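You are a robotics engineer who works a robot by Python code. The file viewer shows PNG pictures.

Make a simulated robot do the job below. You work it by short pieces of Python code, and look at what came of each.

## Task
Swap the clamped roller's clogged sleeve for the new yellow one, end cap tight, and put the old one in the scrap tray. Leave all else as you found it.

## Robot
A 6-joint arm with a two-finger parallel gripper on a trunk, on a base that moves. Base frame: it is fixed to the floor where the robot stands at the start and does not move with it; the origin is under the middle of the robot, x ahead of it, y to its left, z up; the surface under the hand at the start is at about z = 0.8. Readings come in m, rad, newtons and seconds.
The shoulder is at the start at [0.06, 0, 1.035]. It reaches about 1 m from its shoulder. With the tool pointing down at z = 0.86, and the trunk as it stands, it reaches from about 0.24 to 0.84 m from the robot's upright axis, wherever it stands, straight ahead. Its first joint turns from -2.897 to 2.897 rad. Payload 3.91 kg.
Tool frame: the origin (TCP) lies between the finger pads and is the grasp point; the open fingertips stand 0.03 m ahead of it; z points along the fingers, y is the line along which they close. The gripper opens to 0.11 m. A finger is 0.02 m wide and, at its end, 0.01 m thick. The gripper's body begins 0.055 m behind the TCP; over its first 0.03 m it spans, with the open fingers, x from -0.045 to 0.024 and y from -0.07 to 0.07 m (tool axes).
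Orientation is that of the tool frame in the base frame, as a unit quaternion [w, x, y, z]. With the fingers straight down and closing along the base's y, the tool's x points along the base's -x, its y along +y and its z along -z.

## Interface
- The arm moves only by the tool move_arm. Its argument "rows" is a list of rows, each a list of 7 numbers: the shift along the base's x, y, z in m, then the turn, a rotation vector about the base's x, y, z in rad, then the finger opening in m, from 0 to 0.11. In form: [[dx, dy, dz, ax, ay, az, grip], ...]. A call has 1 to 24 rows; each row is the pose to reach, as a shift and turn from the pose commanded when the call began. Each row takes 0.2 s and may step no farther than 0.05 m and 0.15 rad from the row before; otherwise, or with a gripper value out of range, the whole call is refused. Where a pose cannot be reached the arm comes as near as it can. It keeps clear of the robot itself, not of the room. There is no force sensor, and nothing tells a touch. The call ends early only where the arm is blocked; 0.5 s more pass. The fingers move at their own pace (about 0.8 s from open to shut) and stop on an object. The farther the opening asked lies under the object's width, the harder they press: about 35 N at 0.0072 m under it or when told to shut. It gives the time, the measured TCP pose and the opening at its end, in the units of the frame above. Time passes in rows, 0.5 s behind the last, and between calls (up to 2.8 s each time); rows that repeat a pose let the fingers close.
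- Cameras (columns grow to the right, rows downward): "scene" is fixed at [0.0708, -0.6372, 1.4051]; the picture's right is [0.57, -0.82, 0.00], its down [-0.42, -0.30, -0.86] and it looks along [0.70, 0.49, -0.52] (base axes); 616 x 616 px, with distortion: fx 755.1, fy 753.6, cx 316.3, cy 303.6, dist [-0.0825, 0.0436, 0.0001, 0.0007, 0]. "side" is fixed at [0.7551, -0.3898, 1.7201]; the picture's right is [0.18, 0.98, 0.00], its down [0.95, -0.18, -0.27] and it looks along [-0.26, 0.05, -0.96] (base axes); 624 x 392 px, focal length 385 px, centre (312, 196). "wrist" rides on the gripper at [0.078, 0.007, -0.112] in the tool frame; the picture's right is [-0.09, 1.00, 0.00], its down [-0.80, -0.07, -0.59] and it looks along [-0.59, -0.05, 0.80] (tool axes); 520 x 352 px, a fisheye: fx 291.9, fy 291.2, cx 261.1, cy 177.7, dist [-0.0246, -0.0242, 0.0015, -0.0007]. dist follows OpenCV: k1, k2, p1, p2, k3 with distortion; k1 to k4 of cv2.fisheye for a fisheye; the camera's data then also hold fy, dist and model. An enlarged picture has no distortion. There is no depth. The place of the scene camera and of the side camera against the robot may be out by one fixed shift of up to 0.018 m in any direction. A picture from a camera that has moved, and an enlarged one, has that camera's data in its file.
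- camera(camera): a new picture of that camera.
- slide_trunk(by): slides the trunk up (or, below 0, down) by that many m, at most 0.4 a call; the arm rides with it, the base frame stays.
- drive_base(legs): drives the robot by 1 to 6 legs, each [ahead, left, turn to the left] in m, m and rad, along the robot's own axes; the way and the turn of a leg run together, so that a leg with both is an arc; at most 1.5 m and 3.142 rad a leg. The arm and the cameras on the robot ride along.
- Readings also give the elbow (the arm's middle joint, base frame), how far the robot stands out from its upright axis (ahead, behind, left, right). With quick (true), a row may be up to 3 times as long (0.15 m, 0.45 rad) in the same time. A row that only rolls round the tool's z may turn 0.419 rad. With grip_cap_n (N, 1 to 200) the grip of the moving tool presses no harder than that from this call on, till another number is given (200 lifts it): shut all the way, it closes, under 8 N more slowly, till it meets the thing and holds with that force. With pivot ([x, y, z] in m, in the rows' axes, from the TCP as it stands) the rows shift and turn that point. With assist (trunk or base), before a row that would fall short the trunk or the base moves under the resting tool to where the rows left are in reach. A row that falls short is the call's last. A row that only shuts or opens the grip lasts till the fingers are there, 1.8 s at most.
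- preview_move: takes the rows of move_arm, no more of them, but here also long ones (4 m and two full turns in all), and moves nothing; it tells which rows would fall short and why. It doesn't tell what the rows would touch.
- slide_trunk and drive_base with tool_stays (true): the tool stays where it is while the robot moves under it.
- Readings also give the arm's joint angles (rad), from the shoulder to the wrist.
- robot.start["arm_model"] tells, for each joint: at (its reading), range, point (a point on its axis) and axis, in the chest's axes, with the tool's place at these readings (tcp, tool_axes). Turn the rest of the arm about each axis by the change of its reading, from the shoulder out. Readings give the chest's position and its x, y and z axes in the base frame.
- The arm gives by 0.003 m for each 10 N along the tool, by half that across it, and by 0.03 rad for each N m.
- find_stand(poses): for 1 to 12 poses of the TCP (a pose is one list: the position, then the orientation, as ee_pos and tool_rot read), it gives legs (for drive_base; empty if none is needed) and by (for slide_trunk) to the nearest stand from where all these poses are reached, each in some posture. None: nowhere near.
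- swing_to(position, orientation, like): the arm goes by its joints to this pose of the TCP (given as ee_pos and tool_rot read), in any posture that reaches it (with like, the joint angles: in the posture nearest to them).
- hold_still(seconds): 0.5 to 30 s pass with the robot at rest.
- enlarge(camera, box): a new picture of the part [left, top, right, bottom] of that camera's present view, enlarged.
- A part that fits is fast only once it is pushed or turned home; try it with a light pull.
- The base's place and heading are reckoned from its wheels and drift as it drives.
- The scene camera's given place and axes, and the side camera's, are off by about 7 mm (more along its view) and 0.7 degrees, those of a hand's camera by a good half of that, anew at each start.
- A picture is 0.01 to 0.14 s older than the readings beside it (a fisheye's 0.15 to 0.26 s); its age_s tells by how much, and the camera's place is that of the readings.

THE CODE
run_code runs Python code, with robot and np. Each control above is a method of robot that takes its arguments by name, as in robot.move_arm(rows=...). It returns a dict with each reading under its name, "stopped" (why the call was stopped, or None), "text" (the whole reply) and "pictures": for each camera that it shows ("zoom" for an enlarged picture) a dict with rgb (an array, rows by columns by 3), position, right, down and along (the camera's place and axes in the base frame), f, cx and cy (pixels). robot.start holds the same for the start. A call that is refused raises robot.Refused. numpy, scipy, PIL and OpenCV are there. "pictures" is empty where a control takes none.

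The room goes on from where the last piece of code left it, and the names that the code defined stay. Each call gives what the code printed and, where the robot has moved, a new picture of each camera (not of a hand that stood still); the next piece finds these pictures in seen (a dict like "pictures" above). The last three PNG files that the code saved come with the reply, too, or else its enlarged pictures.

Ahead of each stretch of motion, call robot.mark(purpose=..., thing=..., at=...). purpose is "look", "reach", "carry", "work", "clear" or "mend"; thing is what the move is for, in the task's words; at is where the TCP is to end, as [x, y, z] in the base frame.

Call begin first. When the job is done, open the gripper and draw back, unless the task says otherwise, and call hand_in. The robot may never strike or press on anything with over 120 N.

Request:
begin()

```text
The code runs in /workdir/runs/start0.
time: 0.0
ee_pos: [0.3785, -0.2193, 1.182]
tool_rot: [-0.001, 0.0, 1.0, 0.0]
width: 0.1098
joint angles: [0.436, 0.178, 0.0, 1.475, 0.0, 1.489, -0.436]
elbow: [0.0841, -0.0143, 1.4658]
trunk travel left (down, up): [-0.45, 0.09]
robot x, y, heading: [0.0002, -0.0014, 0.003]
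stands out: [0.45, 0.28, 0.28, 0.291]
chest position: [0.0002, -0.0017, 1.0352]
chest axes: [[1.0, 0.0, -0.0003], [0.0, 1.0, 0.0005], [0.0003, -0.0005, 1.0]]
at 0 s; pictures: scene, wrist, side
```

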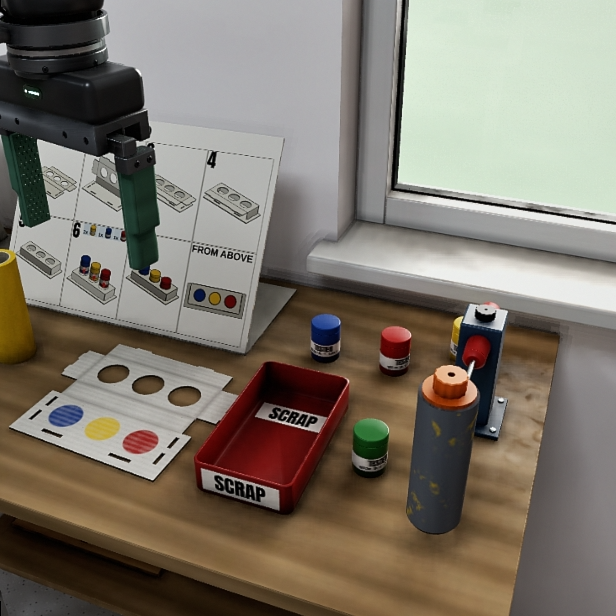

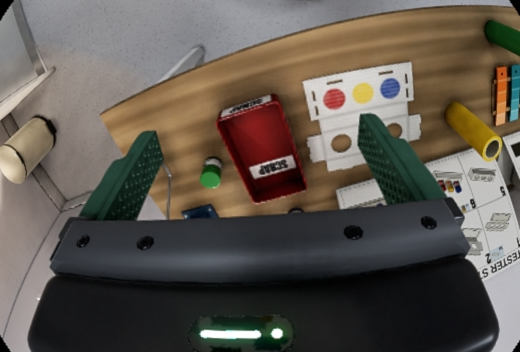

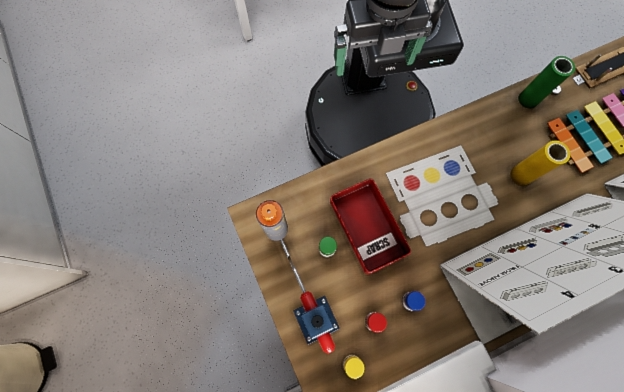

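```python
import json
from PIL import Image
print(robot.start.keys())
print(robot.start['arm_model'])
for k,v in robot.start['pictures'].items():
    print(k,{a:b for a,b in v.items() if a!='rgb'})
r=robot.enlarge(camera='scene',box=[380,280,580,560]); Image.fromarray(r['pictures']['zoom']['rgb']).save('a.png'); print({a:b for a,b in r['pictures']['zoom'].items() if a!='rgb'})
r=robot.enlarge(camera='side',box=[220,180,380,380]); Image.fromarray(r['pictures']['zoom']['rgb']).save('b.png')
r=robot.enlarge(camera='side',box=[470,40,624,210]); Image.fromarray(r['pictures']['zoom']['rgb']).save('c.png')
print(r['text'])
```

```text
dict_keys(['stopped', 'text', 'time', 'ee_pos', 'tool_rot', 'width', 'joint angles', 'elbow', 'trunk travel left (down, up)', 'robot x, y, heading', 'stands out', 'chest position', 'chest axes', 'pictures', 'arm_model'])
{'at': [0.43598, 0.1782, 0.0, 1.47445, 0.0, 1.48894, -0.43598], 'range': [[-2.86234, 2.86234], [-1.46608, 2.05949], [0.0, 0.0], [0.03491, 2.6529], [-2.86234, 2.86234], [-2.00713, 2.00713], [-3.00197, 3.00197]], 'point': [[0.0597, 0.0004, -0.1799], [0.0597, 0.0005, 0.0001], [0.0804, -0.0091, 0.1271], [0.0841, -0.0107, 0.4322], [0.1844, -0.0575, 0.373], [0.3781, -0.2196, 0.3531], [0.3781, -0.2196, 0.2831]], 'axis': [[0.0003, -0.0005, -1.0], [0.4224, 0.9064, -0.0003], [0.0, 0.0, 0.0], [0.4224, 0.9064, -0.0003], [0.9034, -0.421, -0.0814], [0.4224, 0.9064, -0.0004], [0.0002, -0.0005, -1.0]], 'slides': [False, False, False, False, False, False, False], 'tcp': [0.3781, -0.2197, 0.1481], 'tool_axes': [[-1.0, 0.0001, -0.0002], [0.0001, 1.0, -0.0005], [0.0002, -0.0005, -1.0]]}
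scene {'position': array([ 0.0708, -0.6372,  1.4051]), 'right': array([ 0.573 , -0.8196,  0.    ]), 'down': array([-0.4245, -0.2968, -0.8554]), 'along': array([ 0.701 ,  0.4901, -0.518 ]), 'f': 755.1, 'cx': 316.3, 'cy': 303.6, 'fy': 753.6, 'dist': array([-0.0825,  0.0436,  0.0001,  0.0007,  0.    ]), 'model': 'radial', 'age_s': 0.1}
wrist {'position': array([ 0.2999, -0.2138,  1.295 ]), 'right': array([0.0881, 0.9961, 0.0013]), 'down': array([ 0.8023, -0.0717,  0.5925]), 'along': array([ 0.5904, -0.0511, -0.8056]), 'f': 291.9, 'cx': 261.1, 'cy': 177.7, 'fy': 291.2, 'dist': array([-0.0246, -0.0242,  0.0015, -0.0007]), 'model': 'fisheye', 'age_s': 0.248}
side {'position': array([ 0.7551, -0.3898,  1.7201]), 'right': array([0.1848, 0.9828, 0.    ]), 'down': array([ 0.947 , -0.178 , -0.2673]), 'along': array([-0.2627,  0.0494, -0.9636]), 'f': 385.1, 'cx': 312.0, 'cy': 196.0, 'age_s': 0.104}
{'position': array([ 0.0708, -0.6372,  1.4051]), 'right': array([ 0.573 , -0.8196,  0.    ]), 'down': array([-0.4245, -0.2968, -0.8554]), 'along': array([ 0.701 ,  0.4901, -0.518 ]), 'f': 1630.7, 'cx': -50.6, 'cy': 51.5, 'age_s': 0.1}
2.31 times; it has an f, cx and cy of its own
at 0 s; pictures: a.png, b.png, c.png
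```

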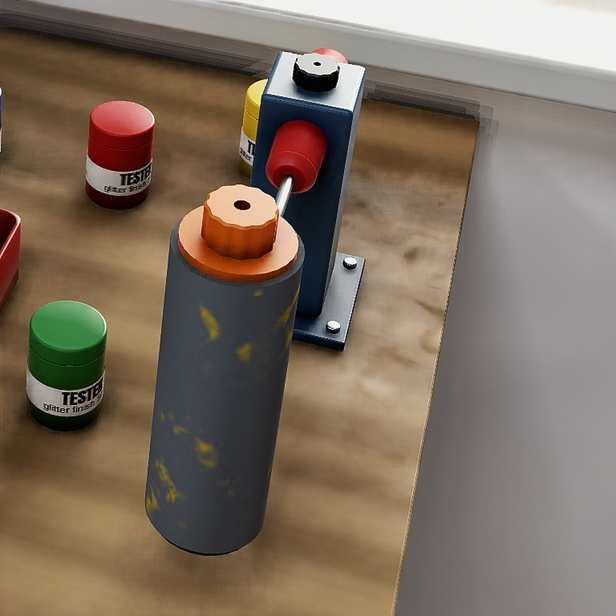

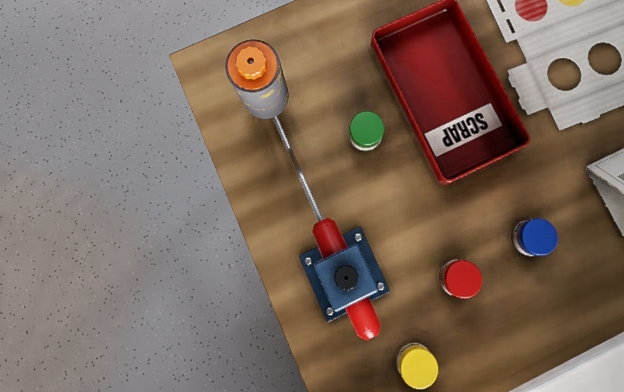

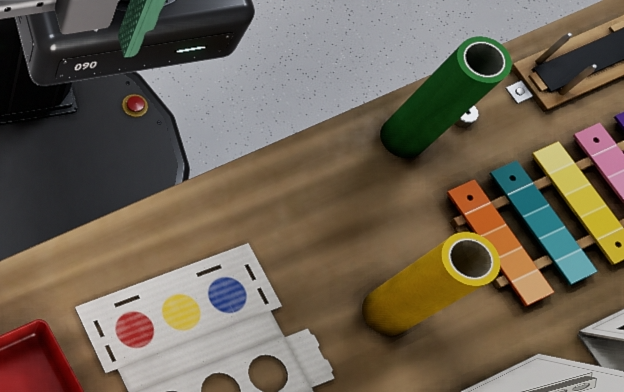

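```python
import cv2
from scipy.spatial.transform import Rotation as Rot
def ray(c,u,v):
    m=c.get('model'); f=c['f']; fy=c.get('fy',f)
    if m=='radial':
        K=np.array([[f,0,c['cx']],[0,fy,c['cy']],[0,0,1]])
        x,y=cv2.undistortPoints(np.array([[[u,v]]],float),K,np.array(c['dist']))[0,0]
    elif m=='fisheye':
        K=np.array([[f,0,c['cx']],[0,fy,c['cy']],[0,0,1]])
        x,y=cv2.fisheye.undistortPoints(np.array([[[u,v]]],float),K,np.array(c['dist']))[0,0]
    else: x,y=(u-c['cx'])/f,(v-c['cy'])/fy
    d=np.array(c['along'])+x*np.array(c['right'])+y*np.array(c['down'])
    return np.array(c['position']),d/np.linalg.norm(d)
def proj(c,P):
    P=np.atleast_2d(P)-np.array(c['position'])
    Q=np.stack([P@c['right'],P@c['down'],P@c['along']],1)
    m=c.get('model'); f=c['f']; fy=c.get('fy',f)
    K=np.array([[f,0,c['cx']],[0,fy,c['cy']],[0,0,1]])
    if m=='radial': return cv2.projectPoints(Q,np.zeros(3),np.zeros(3),K,np.array(c['dist']))[0][:,0]
    if m=='fisheye': return cv2.fisheye.projectPoints(Q[None],np.zeros(3),np.zeros(3),K,np.array(c['dist']))[0][0]
    return np.stack([c['cx']+f*Q[:,0]/Q[:,2],c['cy']+fy*Q[:,1]/Q[:,2]],1)
def atz(c,u,v,z):
    o,d=ray(c,u,v); return o+d*(z-o[2])/d[2]
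def tri(*rs):
    A=np.zeros((3,3));b=np.zeros(3)
    for o,d in rs:
        M=np.eye(3)-np.outer(d,d);A+=M;b+=M@o
    p=np.linalg.solve(A,b)
    return p,[np.linalg.norm(np.cross(p-o,d)) for o,d in rs]
Z={}
def zoom(cam,box,name):
    r=robot.enlarge(camera=cam,box=box); z=r['pictures']['zoom']; Z[name]=z
    Image.fromarray(z['rgb']).save(name+'.png'); return z
S0=robot.start['pictures']
zoom('scene',[400,340,500,440],'s_cap'); zoom('side',[220,190,320,253],'d_cap'); zoom('side',[490,130,590,193],'d_yel')
```

```text
at 0 s; pictures: s_cap.png, d_cap.png, d_yel.png
```

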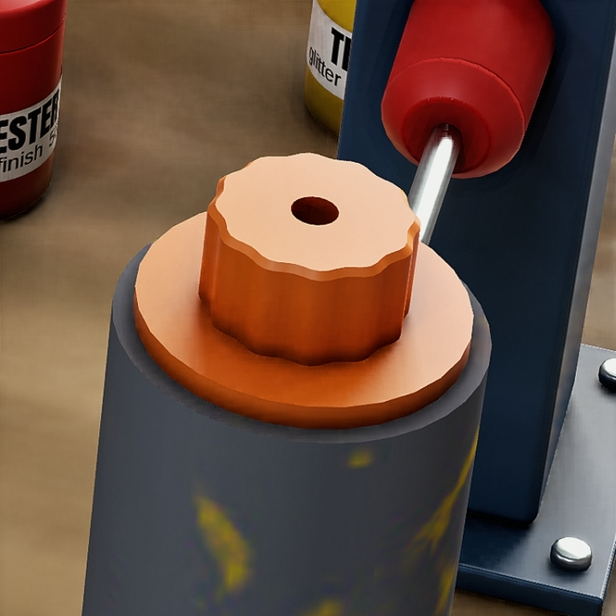

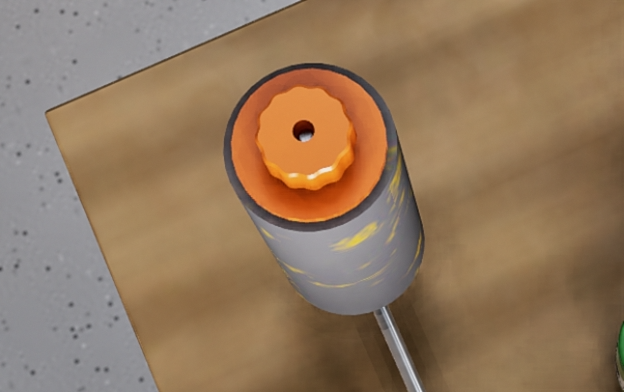

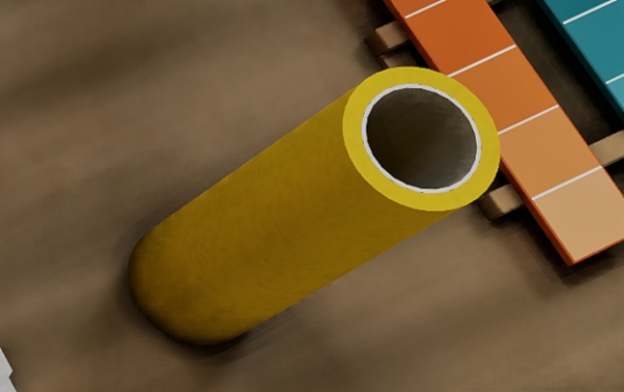

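```python
p,e=tri(ray(Z['s_cap'],315,210),ray(Z['d_cap'],303,131));print('cap top',p,e)
zoom('scene',[0,230,150,380],'s_yel'); zoom('scene',[180,340,400,560],'s_tray'); zoom('side',[300,160,470,280],'d_tray')
```

```text
cap top [ 0.57409404 -0.43493546  1.0121324 ] [np.float64(0.004953661980170063), np.float64(0.004953661980170023)]
at 0 s; pictures: s_yel.png, s_tray.png, d_tray.png
```

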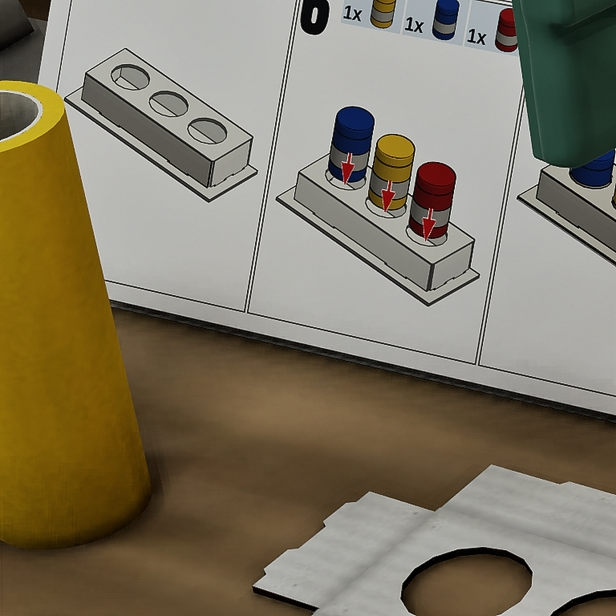

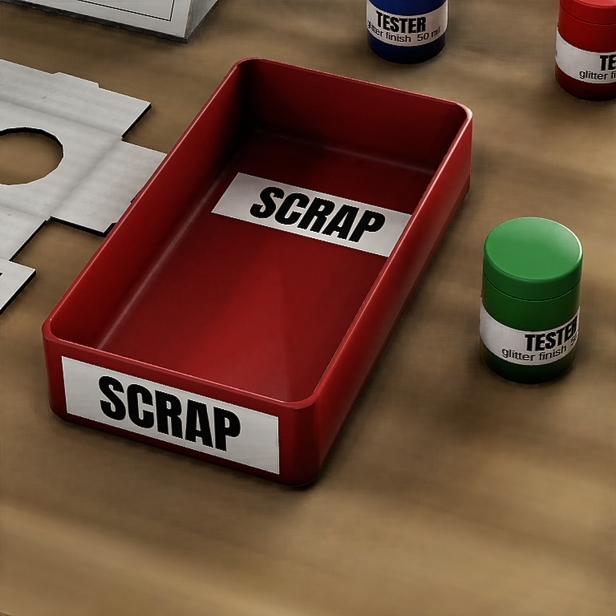

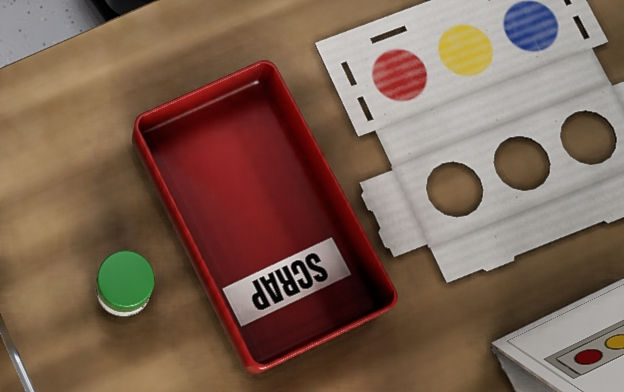

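```python
zoom('wrist',[190,50,430,210],'w_a'); zoom('scene',[0,320,240,500],'s_card'); zoom('wrist',[400,60,520,200],'w_yel')
print({k:v for k,v in Z['w_a'].items() if k!='rgb'})
```

```text
{'position': array([ 0.2999, -0.2138,  1.295 ]), 'right': array([0.0881, 0.9961, 0.0013]), 'down': array([ 0.8023, -0.0717,  0.5925]), 'along': array([ 0.5904, -0.0511, -0.8056]), 'f': 520.6, 'cx': 139.8, 'cy': 370.6, 'age_s': 0.248}
at 0 s; pictures: w_a.png, s_card.png, w_yel.png
```

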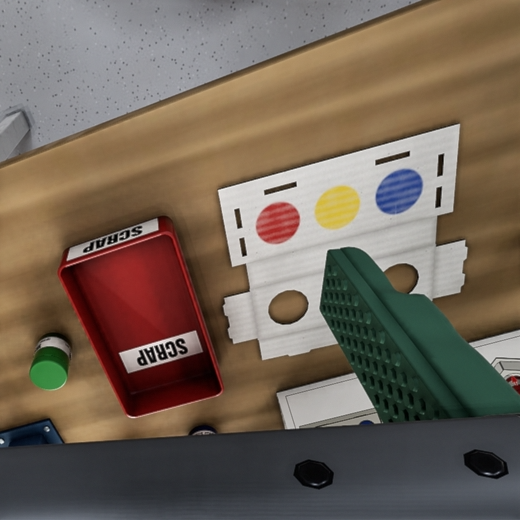

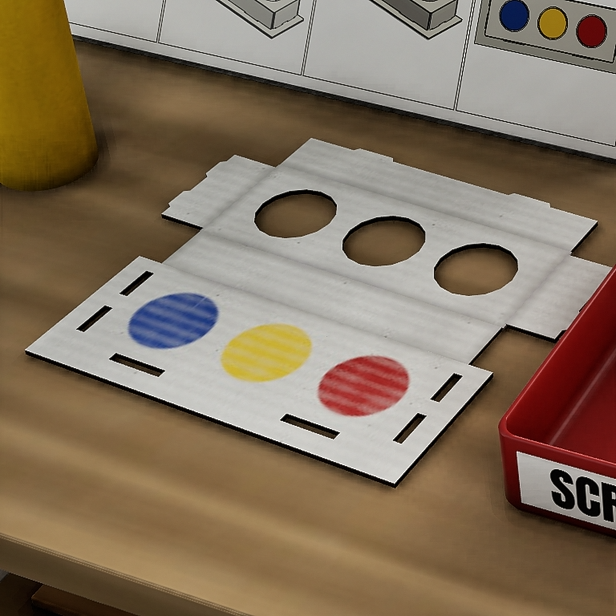

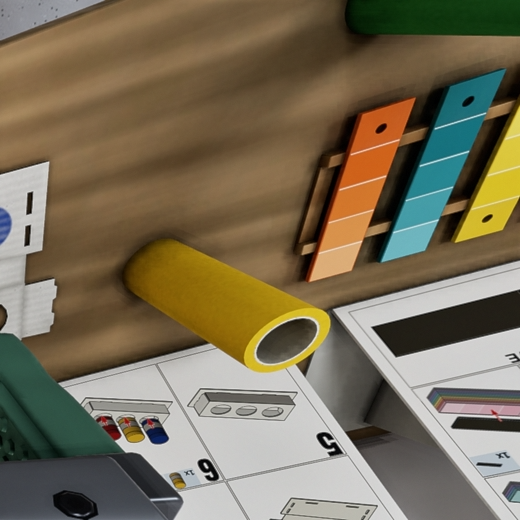

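```python
obs={
'red':[('s_card',364,385.5),('d_tray',399.5,75),('w_a',278,223)],
'yel':[('s_card',266,353),('d_tray',465.5,50),('w_a',337,207)],
'blu':[('s_card',173.5,320.5),('d_tray',530.5,26),('w_a',399,191.5)],
'c1':[('s_card',395,484),('d_tray',316,44),('w_a',219,189.5)],
'c2':[('s_card',25,350),('w_a',460,124.5)],
'h1':[('s_card',476,269),('d_tray',454.5,189),('w_a',288.5,307)],
'h2':[('s_card',384,241),('d_tray',522,163)],
'h3':[('s_card',295.5,214),('d_tray',588,137)],
'grn':[('s_tray',533,249),('d_tray',126,279),('w_a',48.5,375)],
'cap':[('s_cap',315,210),('d_cap',303,131)],
'ytop':[('d_yel',421,138.5),('w_yel',287,340)],
'lab1':[('s_tray',238.5,173),('d_tray',350,273),('w_a',202,351)],
'lab2':[('s_tray',211,211.5),('d_tray',331,237.5),('w_a',196,330)],
}
for k,o in obs.items():
    rs=[ray(Z[n],u,v) for n,u,v in o]
    p,e=tri(*rs); print(k,p.round(4),np.round(e,4),[atz(Z[n],u,v,0.8)[:2].round(4) for n,u,v in o])
```

```text
red [ 0.5071 -0.0864  0.7953] [0.0111 0.0088 0.0105] [array([ 0.5078, -0.0756]), array([ 0.5171, -0.0909]), array([ 0.4964, -0.095 ])]
yel [ 0.4965 -0.03    0.7942] [0.0115 0.0089 0.0104] [array([ 0.497 , -0.0196]), array([ 0.507 , -0.0358]), array([ 0.4855, -0.0397])]
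blu [0.4867 0.0265 0.7937] [0.0116 0.0092 0.0098] [array([0.4873, 0.0367]), array([0.4973, 0.0189]), array([0.4757, 0.0166])]
c1 [ 0.4697 -0.1444  0.7951] [0.0106 0.0095 0.0113] [array([ 0.4701, -0.1346]), array([ 0.4809, -0.1478]), array([ 0.4588, -0.1524])]
c2 [0.4131 0.0409 0.8312] [0.0002 0.0002] [array([0.4315, 0.0779]), array([0.421 , 0.0579])]
h1 [ 0.6031 -0.0682  0.795 ] [0.0113 0.0078 0.0097] [array([ 0.6031, -0.0575]), array([ 0.6113, -0.073 ]), array([ 0.5918, -0.0772])]
h2 [ 0.5962 -0.0089  0.7974] [0.0084 0.0084] [array([ 0.5927, -0.0016]), array([ 0.6013, -0.0179])]
h3 [0.5856 0.0463 0.7976] [0.0088 0.0088] [array([0.5824, 0.0544]), array([0.5911, 0.0368])]
grn [ 0.6302 -0.3306  0.8521] [0.0103 0.0088 0.0116] [array([ 0.6847, -0.2891]), array([ 0.632 , -0.3275]), array([ 0.6595, -0.3537])]
cap [ 0.5741 -0.4349  1.0121] [0.005 0.005] [array([ 0.8433, -0.3185]), array([ 0.5222, -0.4544])]
ytop [0.5391 0.2054 0.9279] [0.0035 0.0035] [array([0.5062, 0.2967]), array([0.6228, 0.3583])]
lab1 [ 0.6503 -0.1631  0.7988] [0.0112 0.0077 0.0106] [array([ 0.6522, -0.1501]), array([ 0.6581, -0.1651]), array([ 0.6412, -0.1716])]
lab2 [ 0.6217 -0.1698  0.7984] [0.0112 0.0081 0.0104] [array([ 0.6235, -0.1571]), array([ 0.6299, -0.1725]), array([ 0.6122, -0.1778])]
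at 0 s; pictures: none, as the robot has not moved
```

```python
zoom('wrist',[70,110,190,230],'w_fl'); zoom('wrist',[340,100,460,220],'w_fr'); zoom('scene',[0,110,180,290],'s_fin')
```

```text
at 0 s; pictures: w_fl.png, w_fr.png, s_fin.png
```

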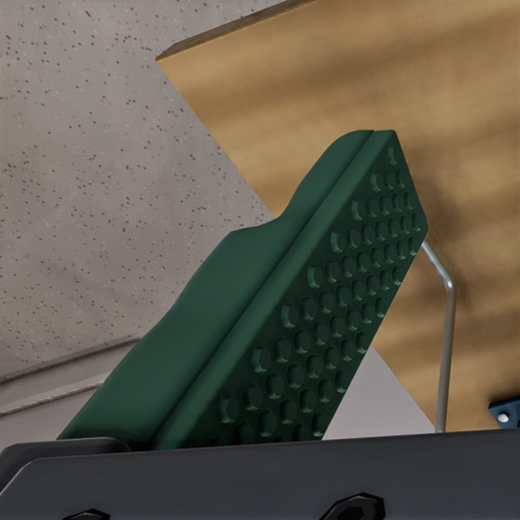

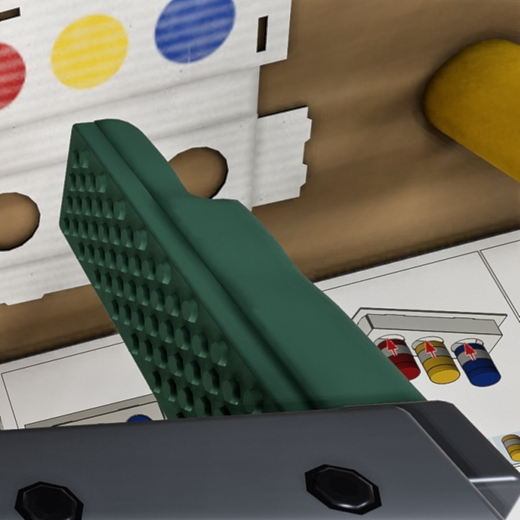

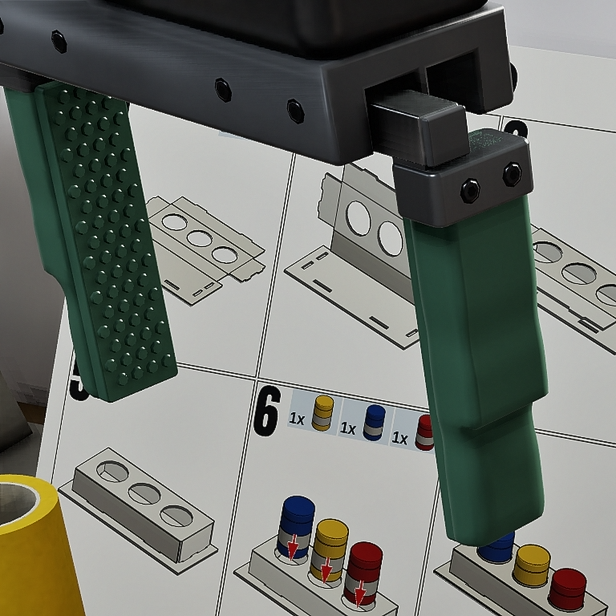

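```python
zoom('side',[320,10,440,85],'d_fin'); zoom('scene',[385,450,495,560],'s_foot'); zoom('side',[250,220,370,360],'d_clamp')
```

```text
at 0 s; pictures: d_fin.png, s_foot.png, d_clamp.png
```

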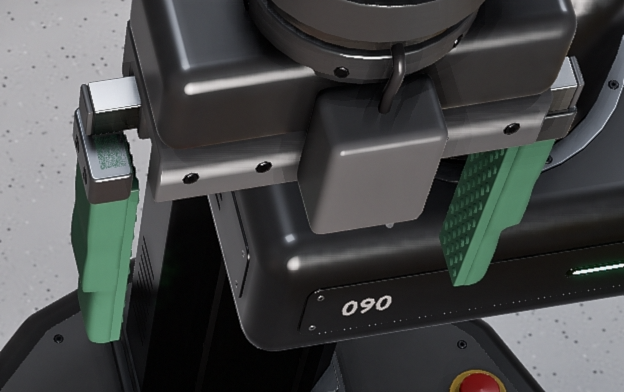

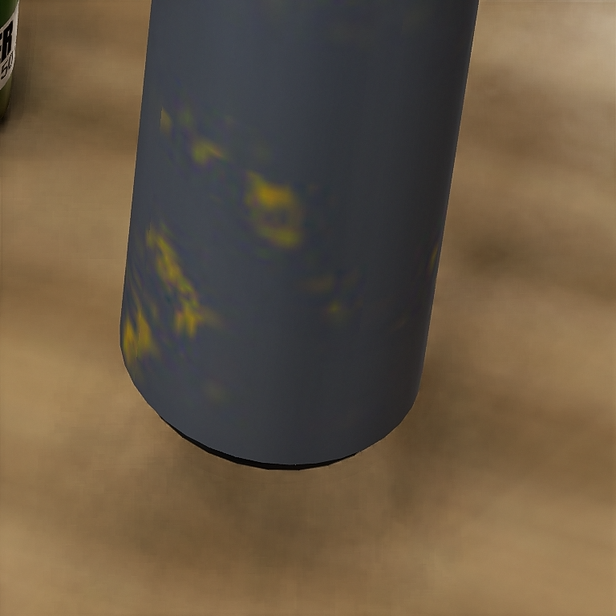

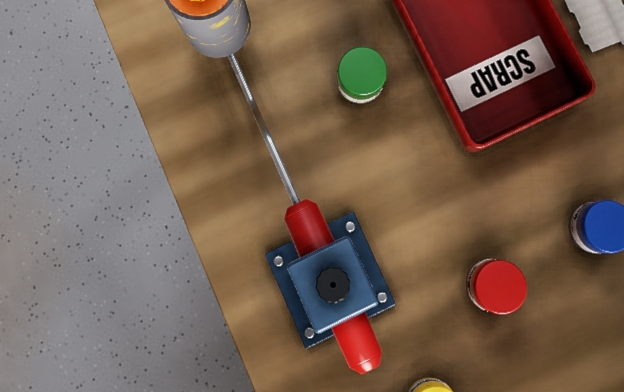

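```python
def Rq(q): return Rot.from_quat([q[1],q[2],q[3],q[0]]).as_matrix()
P0=np.array(robot.start['ee_pos']);R0=Rq(robot.start['tool_rot'])
print(robot.start['ee_pos'],robot.start['tool_rot'],robot.start['width'])
for n in ['w_fl','w_fr','s_fin','d_fin']:
    for sx in (1,-1):
        for sy in (1,-1):
            print(n,sx,sy,proj(Z[n],P0+R0@np.array([0.01*sx,0.0549*sy,0.03])).round(1))
w=S0['wrist']; print(R0.T@(w['position']-P0),R0.T@w['right'],R0.T@w['down'],R0.T@w['along'])
```

```text
[0.3785, -0.2193, 1.182] [-0.001, 0.0, 1.0, 0.0] 0.1098
w_fl 1 1 [[1088.1   88.4]]
w_fl 1 -1 [[432.9 141.9]]
w_fl -1 1 [[1074.   193.7]]
w_fl -1 -1 [[464.8 240. ]]
w_fr 1 1 [[ 72.1 137.1]]
w_fr 1 -1 [[-551.6  188. ]]
w_fr -1 1 [[ 58.6 237.3]]
w_fr -1 -1 [[-521.3  281.4]]
s_fin 1 1 [[118.6 438.4]]
s_fin 1 -1 [[455.1 573.2]]
s_fin -1 1 [[190.4 407.5]]
s_fin -1 -1 [[525.2 535.6]]
d_fin 1 1 [[413.6 196.4]]
d_fin 1 -1 [[ 87.3 249.8]]
d_fin -1 1 [[428.5 248.2]]
d_fin -1 -1 [[ 99.8 302.4]]
[ 0.07882584  0.0055     -0.11284257] [-0.08809722  0.9961     -0.0014762 ] [-0.8011134  -0.0717     -0.59410341] [-0.59201002 -0.0511      0.80441759]
at 0 s; pictures: none, as the robot has not moved
```

```python
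from scipy.optimize import least_squares
camof={n:{'s':'scene','d':'side','w':'wrist'}[n[0]] for n in Z}
def corr(c,x):
    Rm=Rot.from_rotvec(x[3:]).as_matrix(); d=dict(c)
    d['position']=np.array(c['position'])+x[:3]
    for k in('right','down','along'): d[k]=Rm@np.array(c[k])
    return d
fobs=[('w_fl',1,-1,395,130),('w_fl',-1,-1,428,230),('w_fr',1,1,73,124),('w_fr',-1,1,60,228),('s_fin',1,1,109,402),('s_fin',-1,1,177,375),('d_fin',1,1,440,235),('d_fin',-1,1,455,287),('d_fin',-1,-1,120,342)]
keys=list(obs); flat=['red','yel','blu','c1','c2','h1','h2','h3']
def unpack(x):
    X={'scene':x[0:6].copy(),'side':x[6:12].copy(),'wrist':x[12:18].copy()}
    X['scene'][:3]+=x[18:21];X['side'][:3]+=x[18:21]
    return X,x[21],x[22:25],x[25:].reshape(-1,3)
def res(x):
    X,zt,fg,pts=unpack(x); r=[]
    for k,p in zip(keys,pts):
        for n,u,v in obs[k]: r+=list((proj(corr(Z[n],X[camof[n]]),p)[0]-[u,v])/1.0)
        if k in flat: r.append((p[2]-zt)/0.0003)
    for n,sx,sy,u,v in fobs:
        r+=list((proj(corr(Z[n],X[camof[n]]),P0+R0@(fg*[sx,sy,1]))[0]-[u,v])/3)
    r+=list(x[0:3]/0.005)+list(x[3:6]/0.008)+list(x[6:9]/0.005)+list(x[9:12]/0.008)+list(x[12:15]/0.003)+list(x[15:18]/0.005)+list(x[18:21]/0.01)
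    r+=[(zt-0.802)/0.01]+list((fg-[0.01,0.056,0.03])/[0.0005,0.002,0.001])
    return np.array(r)
x0=np.concatenate([np.zeros(21),[0.8,0.01,0.055,0.03]]+[tri(*[ray(Z[n],u,v) for n,u,v in obs[k]])[0] for k in keys])
s=least_squares(res,x0,x_scale=0.01); X,zt,fg,pts=unpack(s.x)
print(s.cost,zt,fg); print({k:v.round(4) for k,v in X.items()})
cov=np.linalg.inv(s.jac.T@s.jac); sd=np.sqrt(np.diag(cov))[25:].reshape(-1,3)
for k,p,d in zip(keys,pts,sd): print(k,p.round(4),d.round(4))
def C(n): return corr(Z[n],X[camof[n]])
print('tray rim')
for a,b in [((243,57),(399,300)),((475,108),(252,376)),((313,409),(132,122)),((41,333),(268,58))]:
    print(tri(ray(C('s_tray'),*a),ray(C('d_tray'),*b)))
```

```text
7.097681320591628 0.7978455458327433 [0.00984924 0.0563428  0.0296232 ]
{'scene': array([-0.0093, -0.0088,  0.0026, -0.0097, -0.0009, -0.0029]), 'side': array([-0.0071, -0.0083,  0.0034,  0.0051,  0.0075,  0.002 ]), 'wrist': array([ 0.0042,  0.0026, -0.0033, -0.0001, -0.0009,  0.0026])}
red [ 0.5004 -0.092   0.7979] [0.0018 0.002  0.004 ]
yel [ 0.4895 -0.0365  0.7979] [0.0018 0.0024 0.004 ]
blu [0.4796 0.0192 0.7979] [0.0017 0.0029 0.004 ]
c1 [ 0.4633 -0.1499  0.7978] [0.0016 0.0016 0.004 ]
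c2 [0.4241 0.0601 0.7978] [0.0015 0.0033 0.004 ]
h1 [ 0.5956 -0.0742  0.7979] [0.0025 0.0022 0.004 ]
h2 [ 0.5852 -0.0186  0.7978] [0.0024 0.0026 0.004 ]
h3 [0.5746 0.0368 0.7978] [0.0024 0.0031 0.004 ]
grn [ 0.6245 -0.3347  0.8518] [0.0025 0.0015 0.0033]
cap [ 0.563  -0.4448  1.0142] [0.0018 0.0019 0.0019]
ytop [0.5292 0.1893 0.9455] [0.002  0.004  0.0029]
lab1 [ 0.6431 -0.168   0.8005] [0.0028 0.0017 0.004 ]
lab2 [ 0.6146 -0.1749  0.8004] [0.0025 0.0017 0.004 ]
tray rim
(array([ 0.6725288 , -0.14869008,  0.84061576]), [np.float64(0.00019985654624147595), np.float64(0.0001998565462414522)])
(array([ 0.70375384, -0.25932443,  0.83966297]), [np.float64(0.002244940889839085), np.float64(0.0022449408898390934)])
(array([ 0.51128039, -0.30774698,  0.84068438]), [np.float64(0.0003730010697858821), np.float64(0.00037300106978575105)])
(array([ 0.48163476, -0.19914274,  0.84233743]), [np.float64(3.147430513531255e-05), np.float64(3.147430513532478e-05)])
at 0 s; pictures: none, as the robot has not moved
```

```python
def circ(c,r,z,n=72):
    a=np.linspace(0,2*np.pi,n); return np.stack([c[0]+r*np.cos(a),c[1]+r*np.sin(a),np.full(n,z)],1)
def overlay(cam,curves,name,scale=1):
    im=np.ascontiguousarray(cam['rgb'].copy())
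    if scale!=1: im=cv2.resize(im,None,fx=scale,fy=scale,interpolation=cv2.INTER_CUBIC)
    cols=[(0,255,0),(0,255,255),(255,0,255),(255,255,255),(255,0,0),(0,0,255)]
    for i,cv in enumerate(curves):
        q=(proj(cam,cv)+0.5)*scale-0.5
        for p in q: cv2.circle(im,(int(round(p[0]*4)),int(round(p[1]*4))),4,cols[i%6],-1,cv2.LINE_AA,2)
    Image.fromarray(im).save(name+'.png')
cap=pts[keys.index('cap')].copy()
cur=[circ(cap,0.0155,cap[2]),circ(cap,0.016,cap[2]-0.018),circ(cap,0.025,cap[2]-0.018),circ(cap,0.025,cap[2]-0.023),circ(cap,0.028,cap[2]-0.023),circ(cap,0.028,cap[2]-0.173)]
overlay(C('s_cap'),cur,'o1');overlay(C('d_cap'),cur,'o2');overlay(C('s_foot'),cur,'o3')
```

```text
at 0 s; pictures: o1.png, o2.png, o3.png
```

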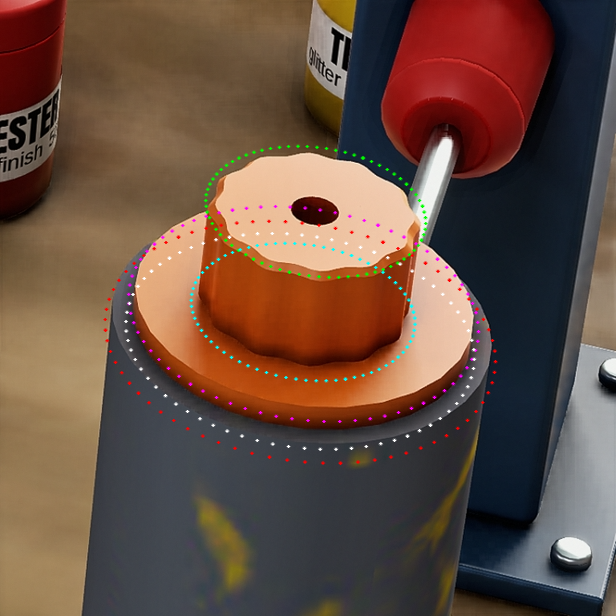

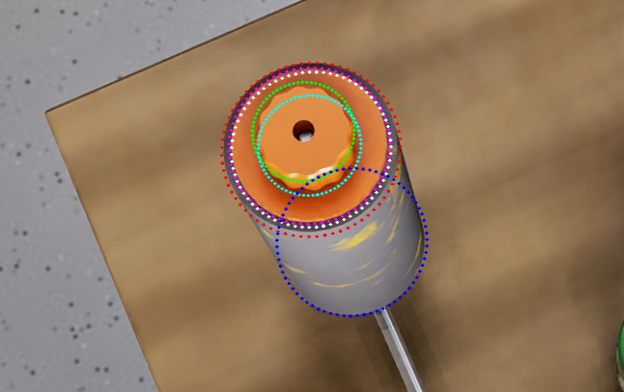

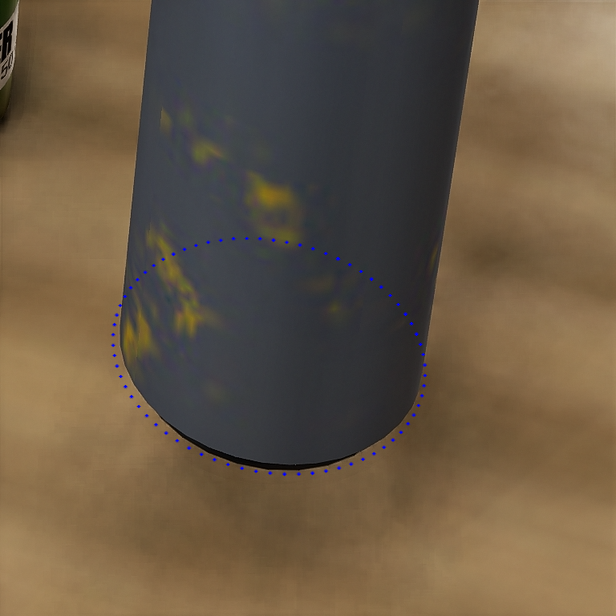

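```python
RD=np.diag([-1.,1,-1])
def Rz(a): return Rot.from_rotvec([0,0,a]).as_matrix()
def Ry(a): return Rot.from_rotvec([0,a,0]).as_matrix()
def Rtool(psi,tilt=0.,head=0.):
    # tilt>0: fingers lean toward the heading 'head'
    return Rz(head)@Ry(-tilt)@Rz(psi-head)@RD
CMD={'p':np.array([0.3783,-0.2197,1.1828]),'R':RD.copy(),'g':0.11}
LOG=[]
def mkrows(poses):
    rows=[];prev=np.zeros(3)
    for p,R,g in poses:
        rv=Rot.from_matrix(R@CMD['R'].T).as_rotvec(); n=np.linalg.norm(rv)
        if n>1e-6:
            c=[rv/n*(n+2*np.pi*k) for k in(-2,-1,0,1)]
            rv=min(c,key=lambda v:np.linalg.norm(v-prev))
        prev=rv; rows.append([float(v) for v in list(np.array(p)-CMD['p'])+list(rv)+[g]])
    return rows
def show(r):
    p=np.array(r['ee_pos']);R=Rq(r['tool_rot'])
    print('t',r['time'],'stopped',r['stopped'],'pos',p,'err mm',((p-CMD['p'])*1000).round(1),'rot err',Rot.from_matrix(R@CMD['R'].T).as_rotvec().round(4),'w',r['width'],'q',r['joint angles'],'trunk',r['trunk travel left (down, up)'])
def run(poses,**kw):
    global last
    r=robot.move_arm(rows=mkrows(poses),**kw); last=r
    CMD['p'],CMD['R'],CMD['g']=np.array(poses[-1][0],float),poses[-1][1].copy(),poses[-1][2]
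    LOG.append((dict(CMD),r)); show(r)
    if r['stopped']: print(r['text'])
    return r
def prev(poses):
    r=robot.preview_move(rows=mkrows(poses)); print(r['text']); return r
ease=lambda t:t*t*(3-2*t)
PSI0=-3.45
hov=np.array([0.563,-0.4448,1.075]); p0=CMD['p'].copy()
poses=[]
for i in range(1,25):
    t=i/24; p=p0+(hov-p0)*ease(t); p[2]=p0[2]+(hov[2]-p0[2])*ease(t**1.5)
    poses.append((p,Rtool(PSI0*t),0.11-0.055*min(1,t*1.5)))
prev(poses)
```

```text
every row is in reach
at 0 s; pictures: scene, wrist, side
```

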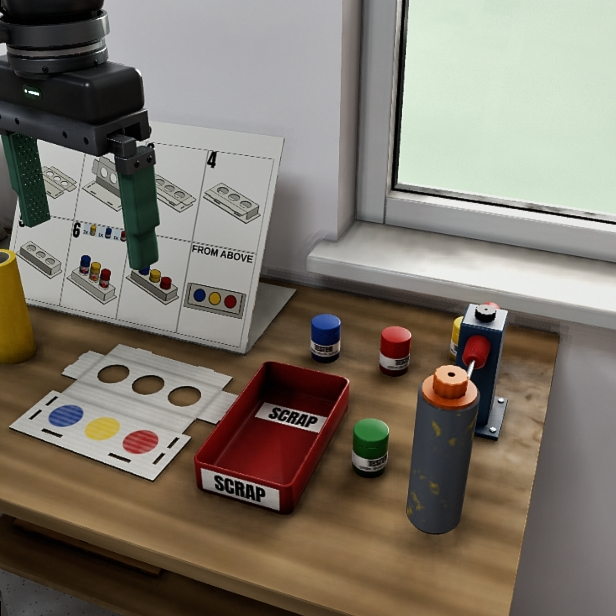

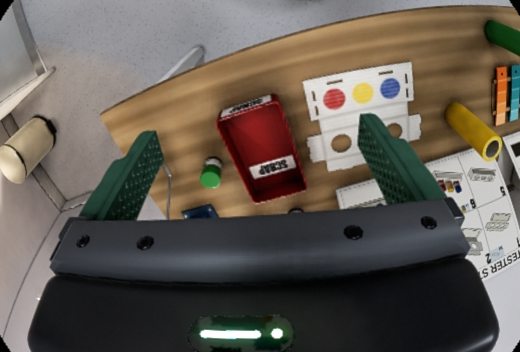

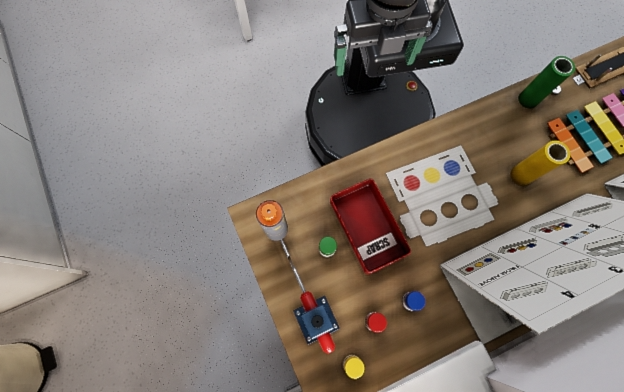

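```python
AM=robot.start['arm_model']; q0=np.array(AM['at']); CH=np.array([0.0002,0.0,1.0348])
rng=np.array(AM['range'])
def fk(q,dz=0):
    T=np.eye(4)
    for i in range(7):
        if i==2: continue
        a=np.array(AM['axis'][i]);a=a/np.linalg.norm(a);p=np.array(AM['point'][i])
        M=np.eye(4);M[:3,:3]=Rot.from_rotvec(a*(q[i]-q0[i])).as_matrix();M[:3,3]=p-M[:3,:3]@p;T=T@M
    return T[:3,:3]@np.array(AM['tcp'])+T[:3,3]+CH+[0,0,dz],T[:3,:3]@np.array(AM['tool_axes']).T
idx=[0,1,3,4,5,6]
def ik(p,R,qi,dz=0):
    def f(x):
        q=np.zeros(7);q[idx]=x;pp,RR=fk(q,dz);return np.r_[pp-p,0.3*Rot.from_matrix(RR@R.T).as_rotvec()]
    s=least_squares(f,np.array(qi)[idx]);q=np.zeros(7);q[idx]=s.x
    return q,np.sqrt(2*s.cost),np.min(np.minimum(q-rng[:,0],rng[:,1]-q)[idx])
def chain(poses,q,every=1):
    for i,ps in enumerate(poses):
        q,e,m=ik(ps[0],ps[1],q)
        if i%every==0 or i==len(poses)-1: print(i,np.round(ps[0],3),q.round(2),round(e,4),'margin',round(m,2))
    return q
qh=chain(poses,q0,8)
ax=np.array([0.563,-0.4448])
qe=chain([(np.r_[ax,1.03],Rtool(a)) for a in np.linspace(PSI0,2.2,12)],qh,4)
for head in(-0.7,-0.3,0.25):
  for tilt in(0.8,1.05,1.3):
    print('head',head,'tilt',tilt)
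    qq=np.array([0.7,0.8,0,1.2,0,0.5,0])
    chain([(np.r_[ax,0.95],Rtool(head,tilt,head)),(np.r_[ax,1.13],Rtool(head,tilt,head)),(np.array([0.625,-0.22,0.83]),Rtool(0.25,tilt-np.pi/2,0.25))],qq)
```

```text
0 [ 0.379 -0.221  1.183] [ 0.44  0.18  0.    1.47  0.    1.49 -0.29] 0.0 margin 0.52
8 [ 0.437 -0.291  1.168] [0.52 0.39 0.   1.26 0.   1.49 0.77] 0.0 margin 0.52
16 [ 0.525 -0.399  1.114] [0.6  0.74 0.   0.88 0.   1.52 1.84] 0.0 margin 0.49
23 [ 0.563 -0.445  1.075] [0.63 0.91 0.   0.68 0.   1.55 2.82] 0.0 margin 0.18
0 [ 0.563 -0.445  1.03 ] [0.63 0.94 0.   0.75 0.   1.45 2.82] 0.0 margin 0.18
4 [ 0.563 -0.445  1.03 ] [0.63 0.94 0.   0.75 0.   1.45 0.77] 0.0 margin 0.56
8 [ 0.563 -0.445  1.03 ] [ 0.63  0.94  0.    0.76  0.    1.45 -1.29] 0.0 margin 0.56
11 [ 0.563 -0.445  1.03 ] [ 0.63  0.94  0.    0.76  0.    1.45 -2.83] 0.0 margin 0.17
head -0.7 tilt 0.8
0 [ 0.563 -0.445  0.95 ] [ 0.64  0.83  0.    1.5  -0.4   0.03  0.45] 0.0119 margin 1.15
1 [ 0.563 -0.445  1.13 ] [ 0.85  0.58  0.    1.33 -2.89 -0.45  2.81] 0.0 margin -0.03
2 [ 0.625 -0.22   0.83 ] [ 0.34  1.37  0.    0.54 -3.56 -1.88  2.56] 0.0 margin -0.7
head -0.7 tilt 1.05
0 [ 0.563 -0.445  0.95 ] [ 0.61  0.84  0.    1.53  0.29 -0.29 -0.23] 0.0 margin 1.13
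1 [ 0.563 -0.445  1.13 ] [ 0.65  0.56  0.    1.53 -0.72  0.03  0.74] 0.0109 margin 1.13
2 [ 0.625 -0.22   0.83 ] [ 0.19  1.26  0.    0.83 -0.22  1.54 -0.38] 0.0 margin 0.47
head -0.7 tilt 1.3
0 [ 0.563 -0.445  0.95 ] [ 0.6   0.92  0.    1.61  0.15 -0.69 -0.09] 0.0 margin 1.04
1 [ 0.563 -0.445  1.13 ] [ 0.61  0.57  0.    1.5   0.37 -0.25 -0.34] 0.0 margin 1.15
2 [ 0.625 -0.22   0.83 ] [ 0.22  1.14  0.    1.01 -0.13  1.24 -0.42] 0.0 margin 0.77
head -0.3 tilt 0.8
0 [ 0.563 -0.445  0.95 ] [ 0.76  0.83  0.    1.28  0.87  0.43 -1.16] 0.0 margin 1.23
1 [ 0.563 -0.445  1.13 ] [ 0.73  0.6   0.    1.16  0.49  0.69 -0.7 ] 0.0 margin 1.13
2 [ 0.625 -0.22   0.83 ] [ 0.17  1.39  0.    0.63 -0.3   1.83 -0.39] 0.0 margin 0.17
head -0.3 tilt 1.05
0 [ 0.563 -0.445  0.95 ] [ 0.87  0.85  0.    1.34  1.62  0.49 -1.94] 0.0 margin 1.06
1 [ 0.563 -0.445  1.13 ] [ 0.79  0.57  0.    1.25  0.96  0.53 -1.15] 0.0 margin 1.22
2 [ 0.625 -0.22   0.83 ] [ 0.19  1.26  0.    0.83 -0.22  1.54 -0.38] 0.0 margin 0.47
head -0.3 tilt 1.3
0 [ 0.563 -0.445  0.95 ] [ 0.78  0.96  0.    1.65 -0.64 -0.85  0.32] 0.0 margin 1.0
1 [ 0.563 -0.445  1.13 ] [ 0.81  0.64  0.    1.62 -0.97 -0.61  0.72] 0.0 margin 1.03
2 [ 0.625 -0.22   0.83 ] [ 0.22  1.14  0.    1.01 -0.13  1.24 -0.42] 0.0 margin 0.77
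head 0.25 tilt 0.8
0 [ 0.563 -0.445  0.95 ] [ 0.86  0.93  0.    1.07  0.91  0.96 -1.59] 0.0 margin 1.03
1 [ 0.563 -0.445  1.13 ] [ 0.85  0.72  0.    0.91  0.76  1.19 -1.28] 0.0 margin 0.82
2 [ 0.625 -0.22   0.83 ] [ 0.17  1.39  0.    0.63 -0.3   1.83 -0.39] 0.0 margin 0.17
head 0.25 tilt 1.05
0 [ 0.563 -0.445  0.95 ] [ 0.94  0.97  0.    1.1   1.23  1.02 -1.86] 0.0 margin 0.98
1 [ 0.563 -0.445  1.13 ] [ 0.92  0.73  0.    0.99  1.06  1.15 -1.5 ] 0.0 margin 0.85
2 [ 0.625 -0.22   0.83 ] [ 0.19  1.26  0.    0.83 -0.22  1.54 -0.38] 0.0 margin 0.47
head 0.25 tilt 1.3
0 [ 0.563 -0.445  0.95 ] [ 1.    1.04  0.    1.11  1.51  1.16 -2.09] 0.0 margin 0.85
1 [ 0.563 -0.445  1.13 ] [ 0.99  0.76  0.    1.05  1.37  1.19 -1.72] 0.0 margin 0.82
2 [ 0.625 -0.22   0.83 ] [ 0.22  1.14  0.    1.01 -0.13  1.24 -0.42] 0.0 margin 0.77
at 0 s; pictures: none, as the robot has not moved
```

```python
PSI0=-3.5
poses=[]
for i in range(1,25):
    t=i/24; p=p0+(hov-p0)*ease(t); p[2]=p0[2]+(hov[2]-p0[2])*ease(t**1.5)
    poses.append((p,Rtool(PSI0*t),0.11-0.055*min(1,t*1.5)))
robot.mark(purpose='reach',thing='end cap',at=[0.563,-0.445,1.03])
r=run(poses)
zoom('wrist',[180,70,340,230],'w_h1'); zoom('scene',[385,290,515,420],'s_h1')
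```

```text
t 6.2 stopped None pos [ 0.5619 -0.4467  1.0746] err mm [-1.1 -1.9 -0.4] rot err [-0.0055  0.003   0.0005] w 0.055 q [0.627, 0.908, 0.0, 0.688, -0.005, 1.545, 2.873] trunk [-0.45, 0.09]
at 6 s; pictures: scene, wrist, side, w_h1.png, s_h1.png
```

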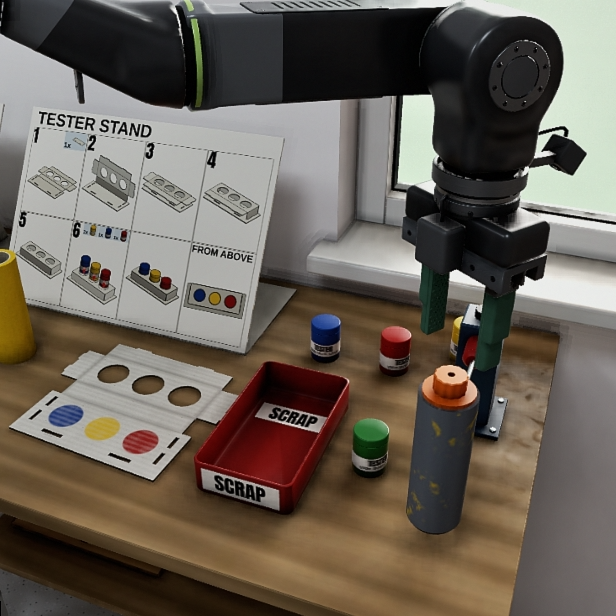

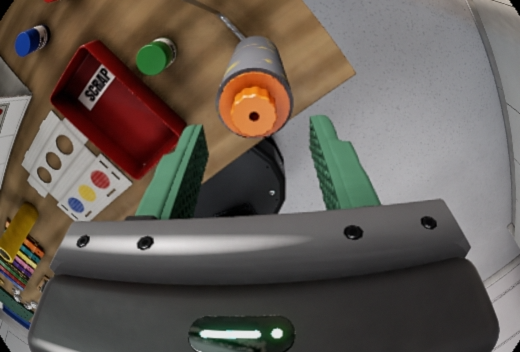

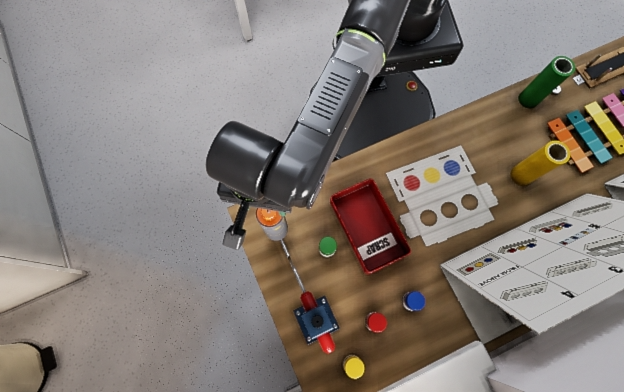

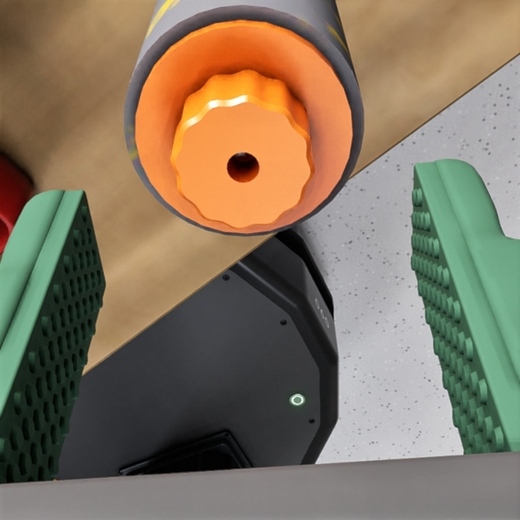

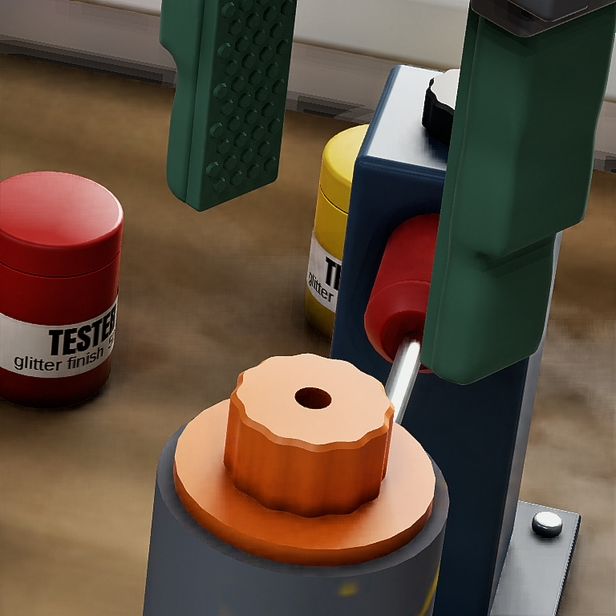

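```python
zoom('wrist',[10,90,150,230],'w_h1card'); zoom('wrist',[10,10,190,130],'w_h1jar'); zoom('side',[220,185,320,248],'d_h1')
print(r['text'])
print({k:v for k,v in Z['w_h1'].items() if k!='rgb'})
```

```text
time: 6.2
ee_pos: [0.5619, -0.4467, 1.0746]
tool_rot: [0.003, 0.984, -0.178, -0.001]
width: 0.055
joint angles: [0.627, 0.908, 0.0, 0.688, -0.005, 1.545, 2.873]
elbow: [0.3076, -0.1816, 1.3361]
joints allow a turn about the tool's z of: [0.0, -5.76]
trunk travel left (down, up): [-0.45, 0.09]
robot x, y, heading: [0.0002, -0.0014, 0.003]
stands out: [0.661, 0.28, 0.28, 0.507]
chest position: [0.0013, -0.0023, 1.0348]
chest axes: [[1.0, 0.0, -0.0014], [0.0, 1.0, 0.0015], [0.0014, -0.0015, 1.0]]
{'position': array([ 0.6345, -0.4803,  1.1863]), 'right': array([-0.4312, -0.9023,  0.0041]), 'down': array([-0.7238,  0.3486,  0.5955]), 'along': array([-0.5387,  0.2538, -0.8034]), 'f': 874.2, 'cx': 263.6, 'cy': 353.5, 'age_s': 0.227}
at 6 s; pictures: w_h1card.png, w_h1jar.png, d_h1.png
```

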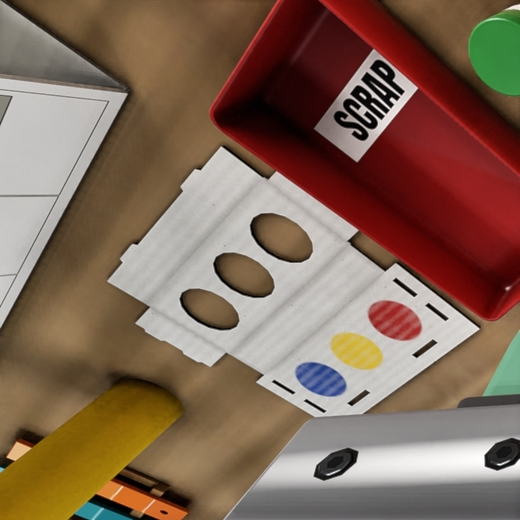

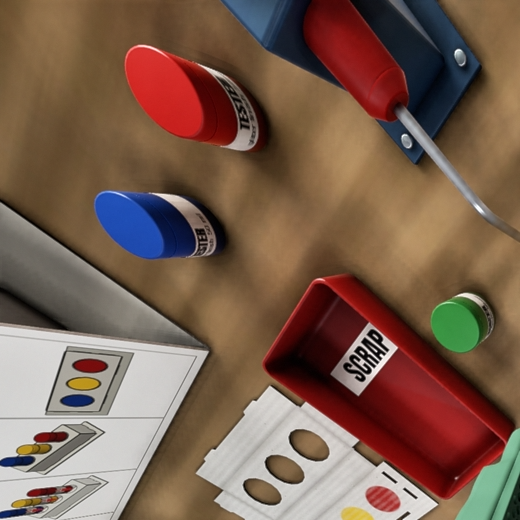

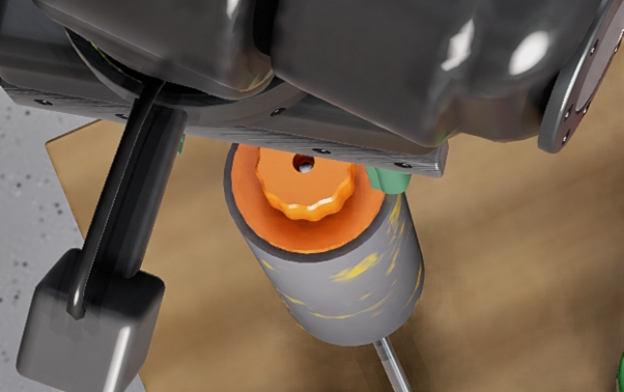

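```python
P1=np.array(r['ee_pos']);R1=Rq(np.array(r['tool_rot']))
w=Z['w_h1']; print(R1.T@(w['position']-P1),R1.T@w['right'],R1.T@w['down'],R1.T@w['along'])
def camR(c): 
    M=np.stack([c['right'],c['down'],c['along']],1); return Rot.from_matrix(M).as_matrix()
HE_R=Rot.from_matrix(R0.T@camR(S0['wrist'])+R1.T@camR(w)).as_matrix(); HE_p=np.array([0.078,0.007,-0.112])
print(HE_R.T)
def toolfromcam(c):
    R=camR(c)@HE_R.T; return np.array(c['position'])-R@HE_p,R
print(toolfromcam(S0['wrist'])[0],P0,toolfromcam(w)[0],P1)
print(Rot.from_matrix(toolfromcam(w)[1]@CMD['R'].T).as_rotvec(),Rot.from_matrix(toolfromcam(S0['wrist'])[1]@RD.T).as_rotvec())
print(fk(np.array(r['joint angles']))[0], fk(q0)[0])
```

```text
[ 0.07966958  0.00673649 -0.11173177] [-0.08777666  0.99618567  0.00221548] [-0.80059065 -0.06921615 -0.59522465] [-0.5927509  -0.0540264   0.80361135]
[[-8.79196020e-02  9.96127508e-01  3.63445047e-04]
 [-8.00871544e-01 -7.04690664e-02 -5.94675442e-01]
 [-5.92346954e-01 -5.25747010e-02  8.03965787e-01]]
[ 0.37761991 -0.22059776  1.18279302] [ 0.3785 -0.2193  1.182 ] [ 0.56357394 -0.44683042  1.07437913] [ 0.5619 -0.4467  1.0746]
[-0.00358973  0.00282768  0.00063309] [ 0.00190695  0.00248935 -0.00014814]
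[ 0.56115558 -0.44437868  1.0755163 ] [ 0.3783 -0.2197  1.1829]
at 6 s; pictures: none, as the robot has not moved
```

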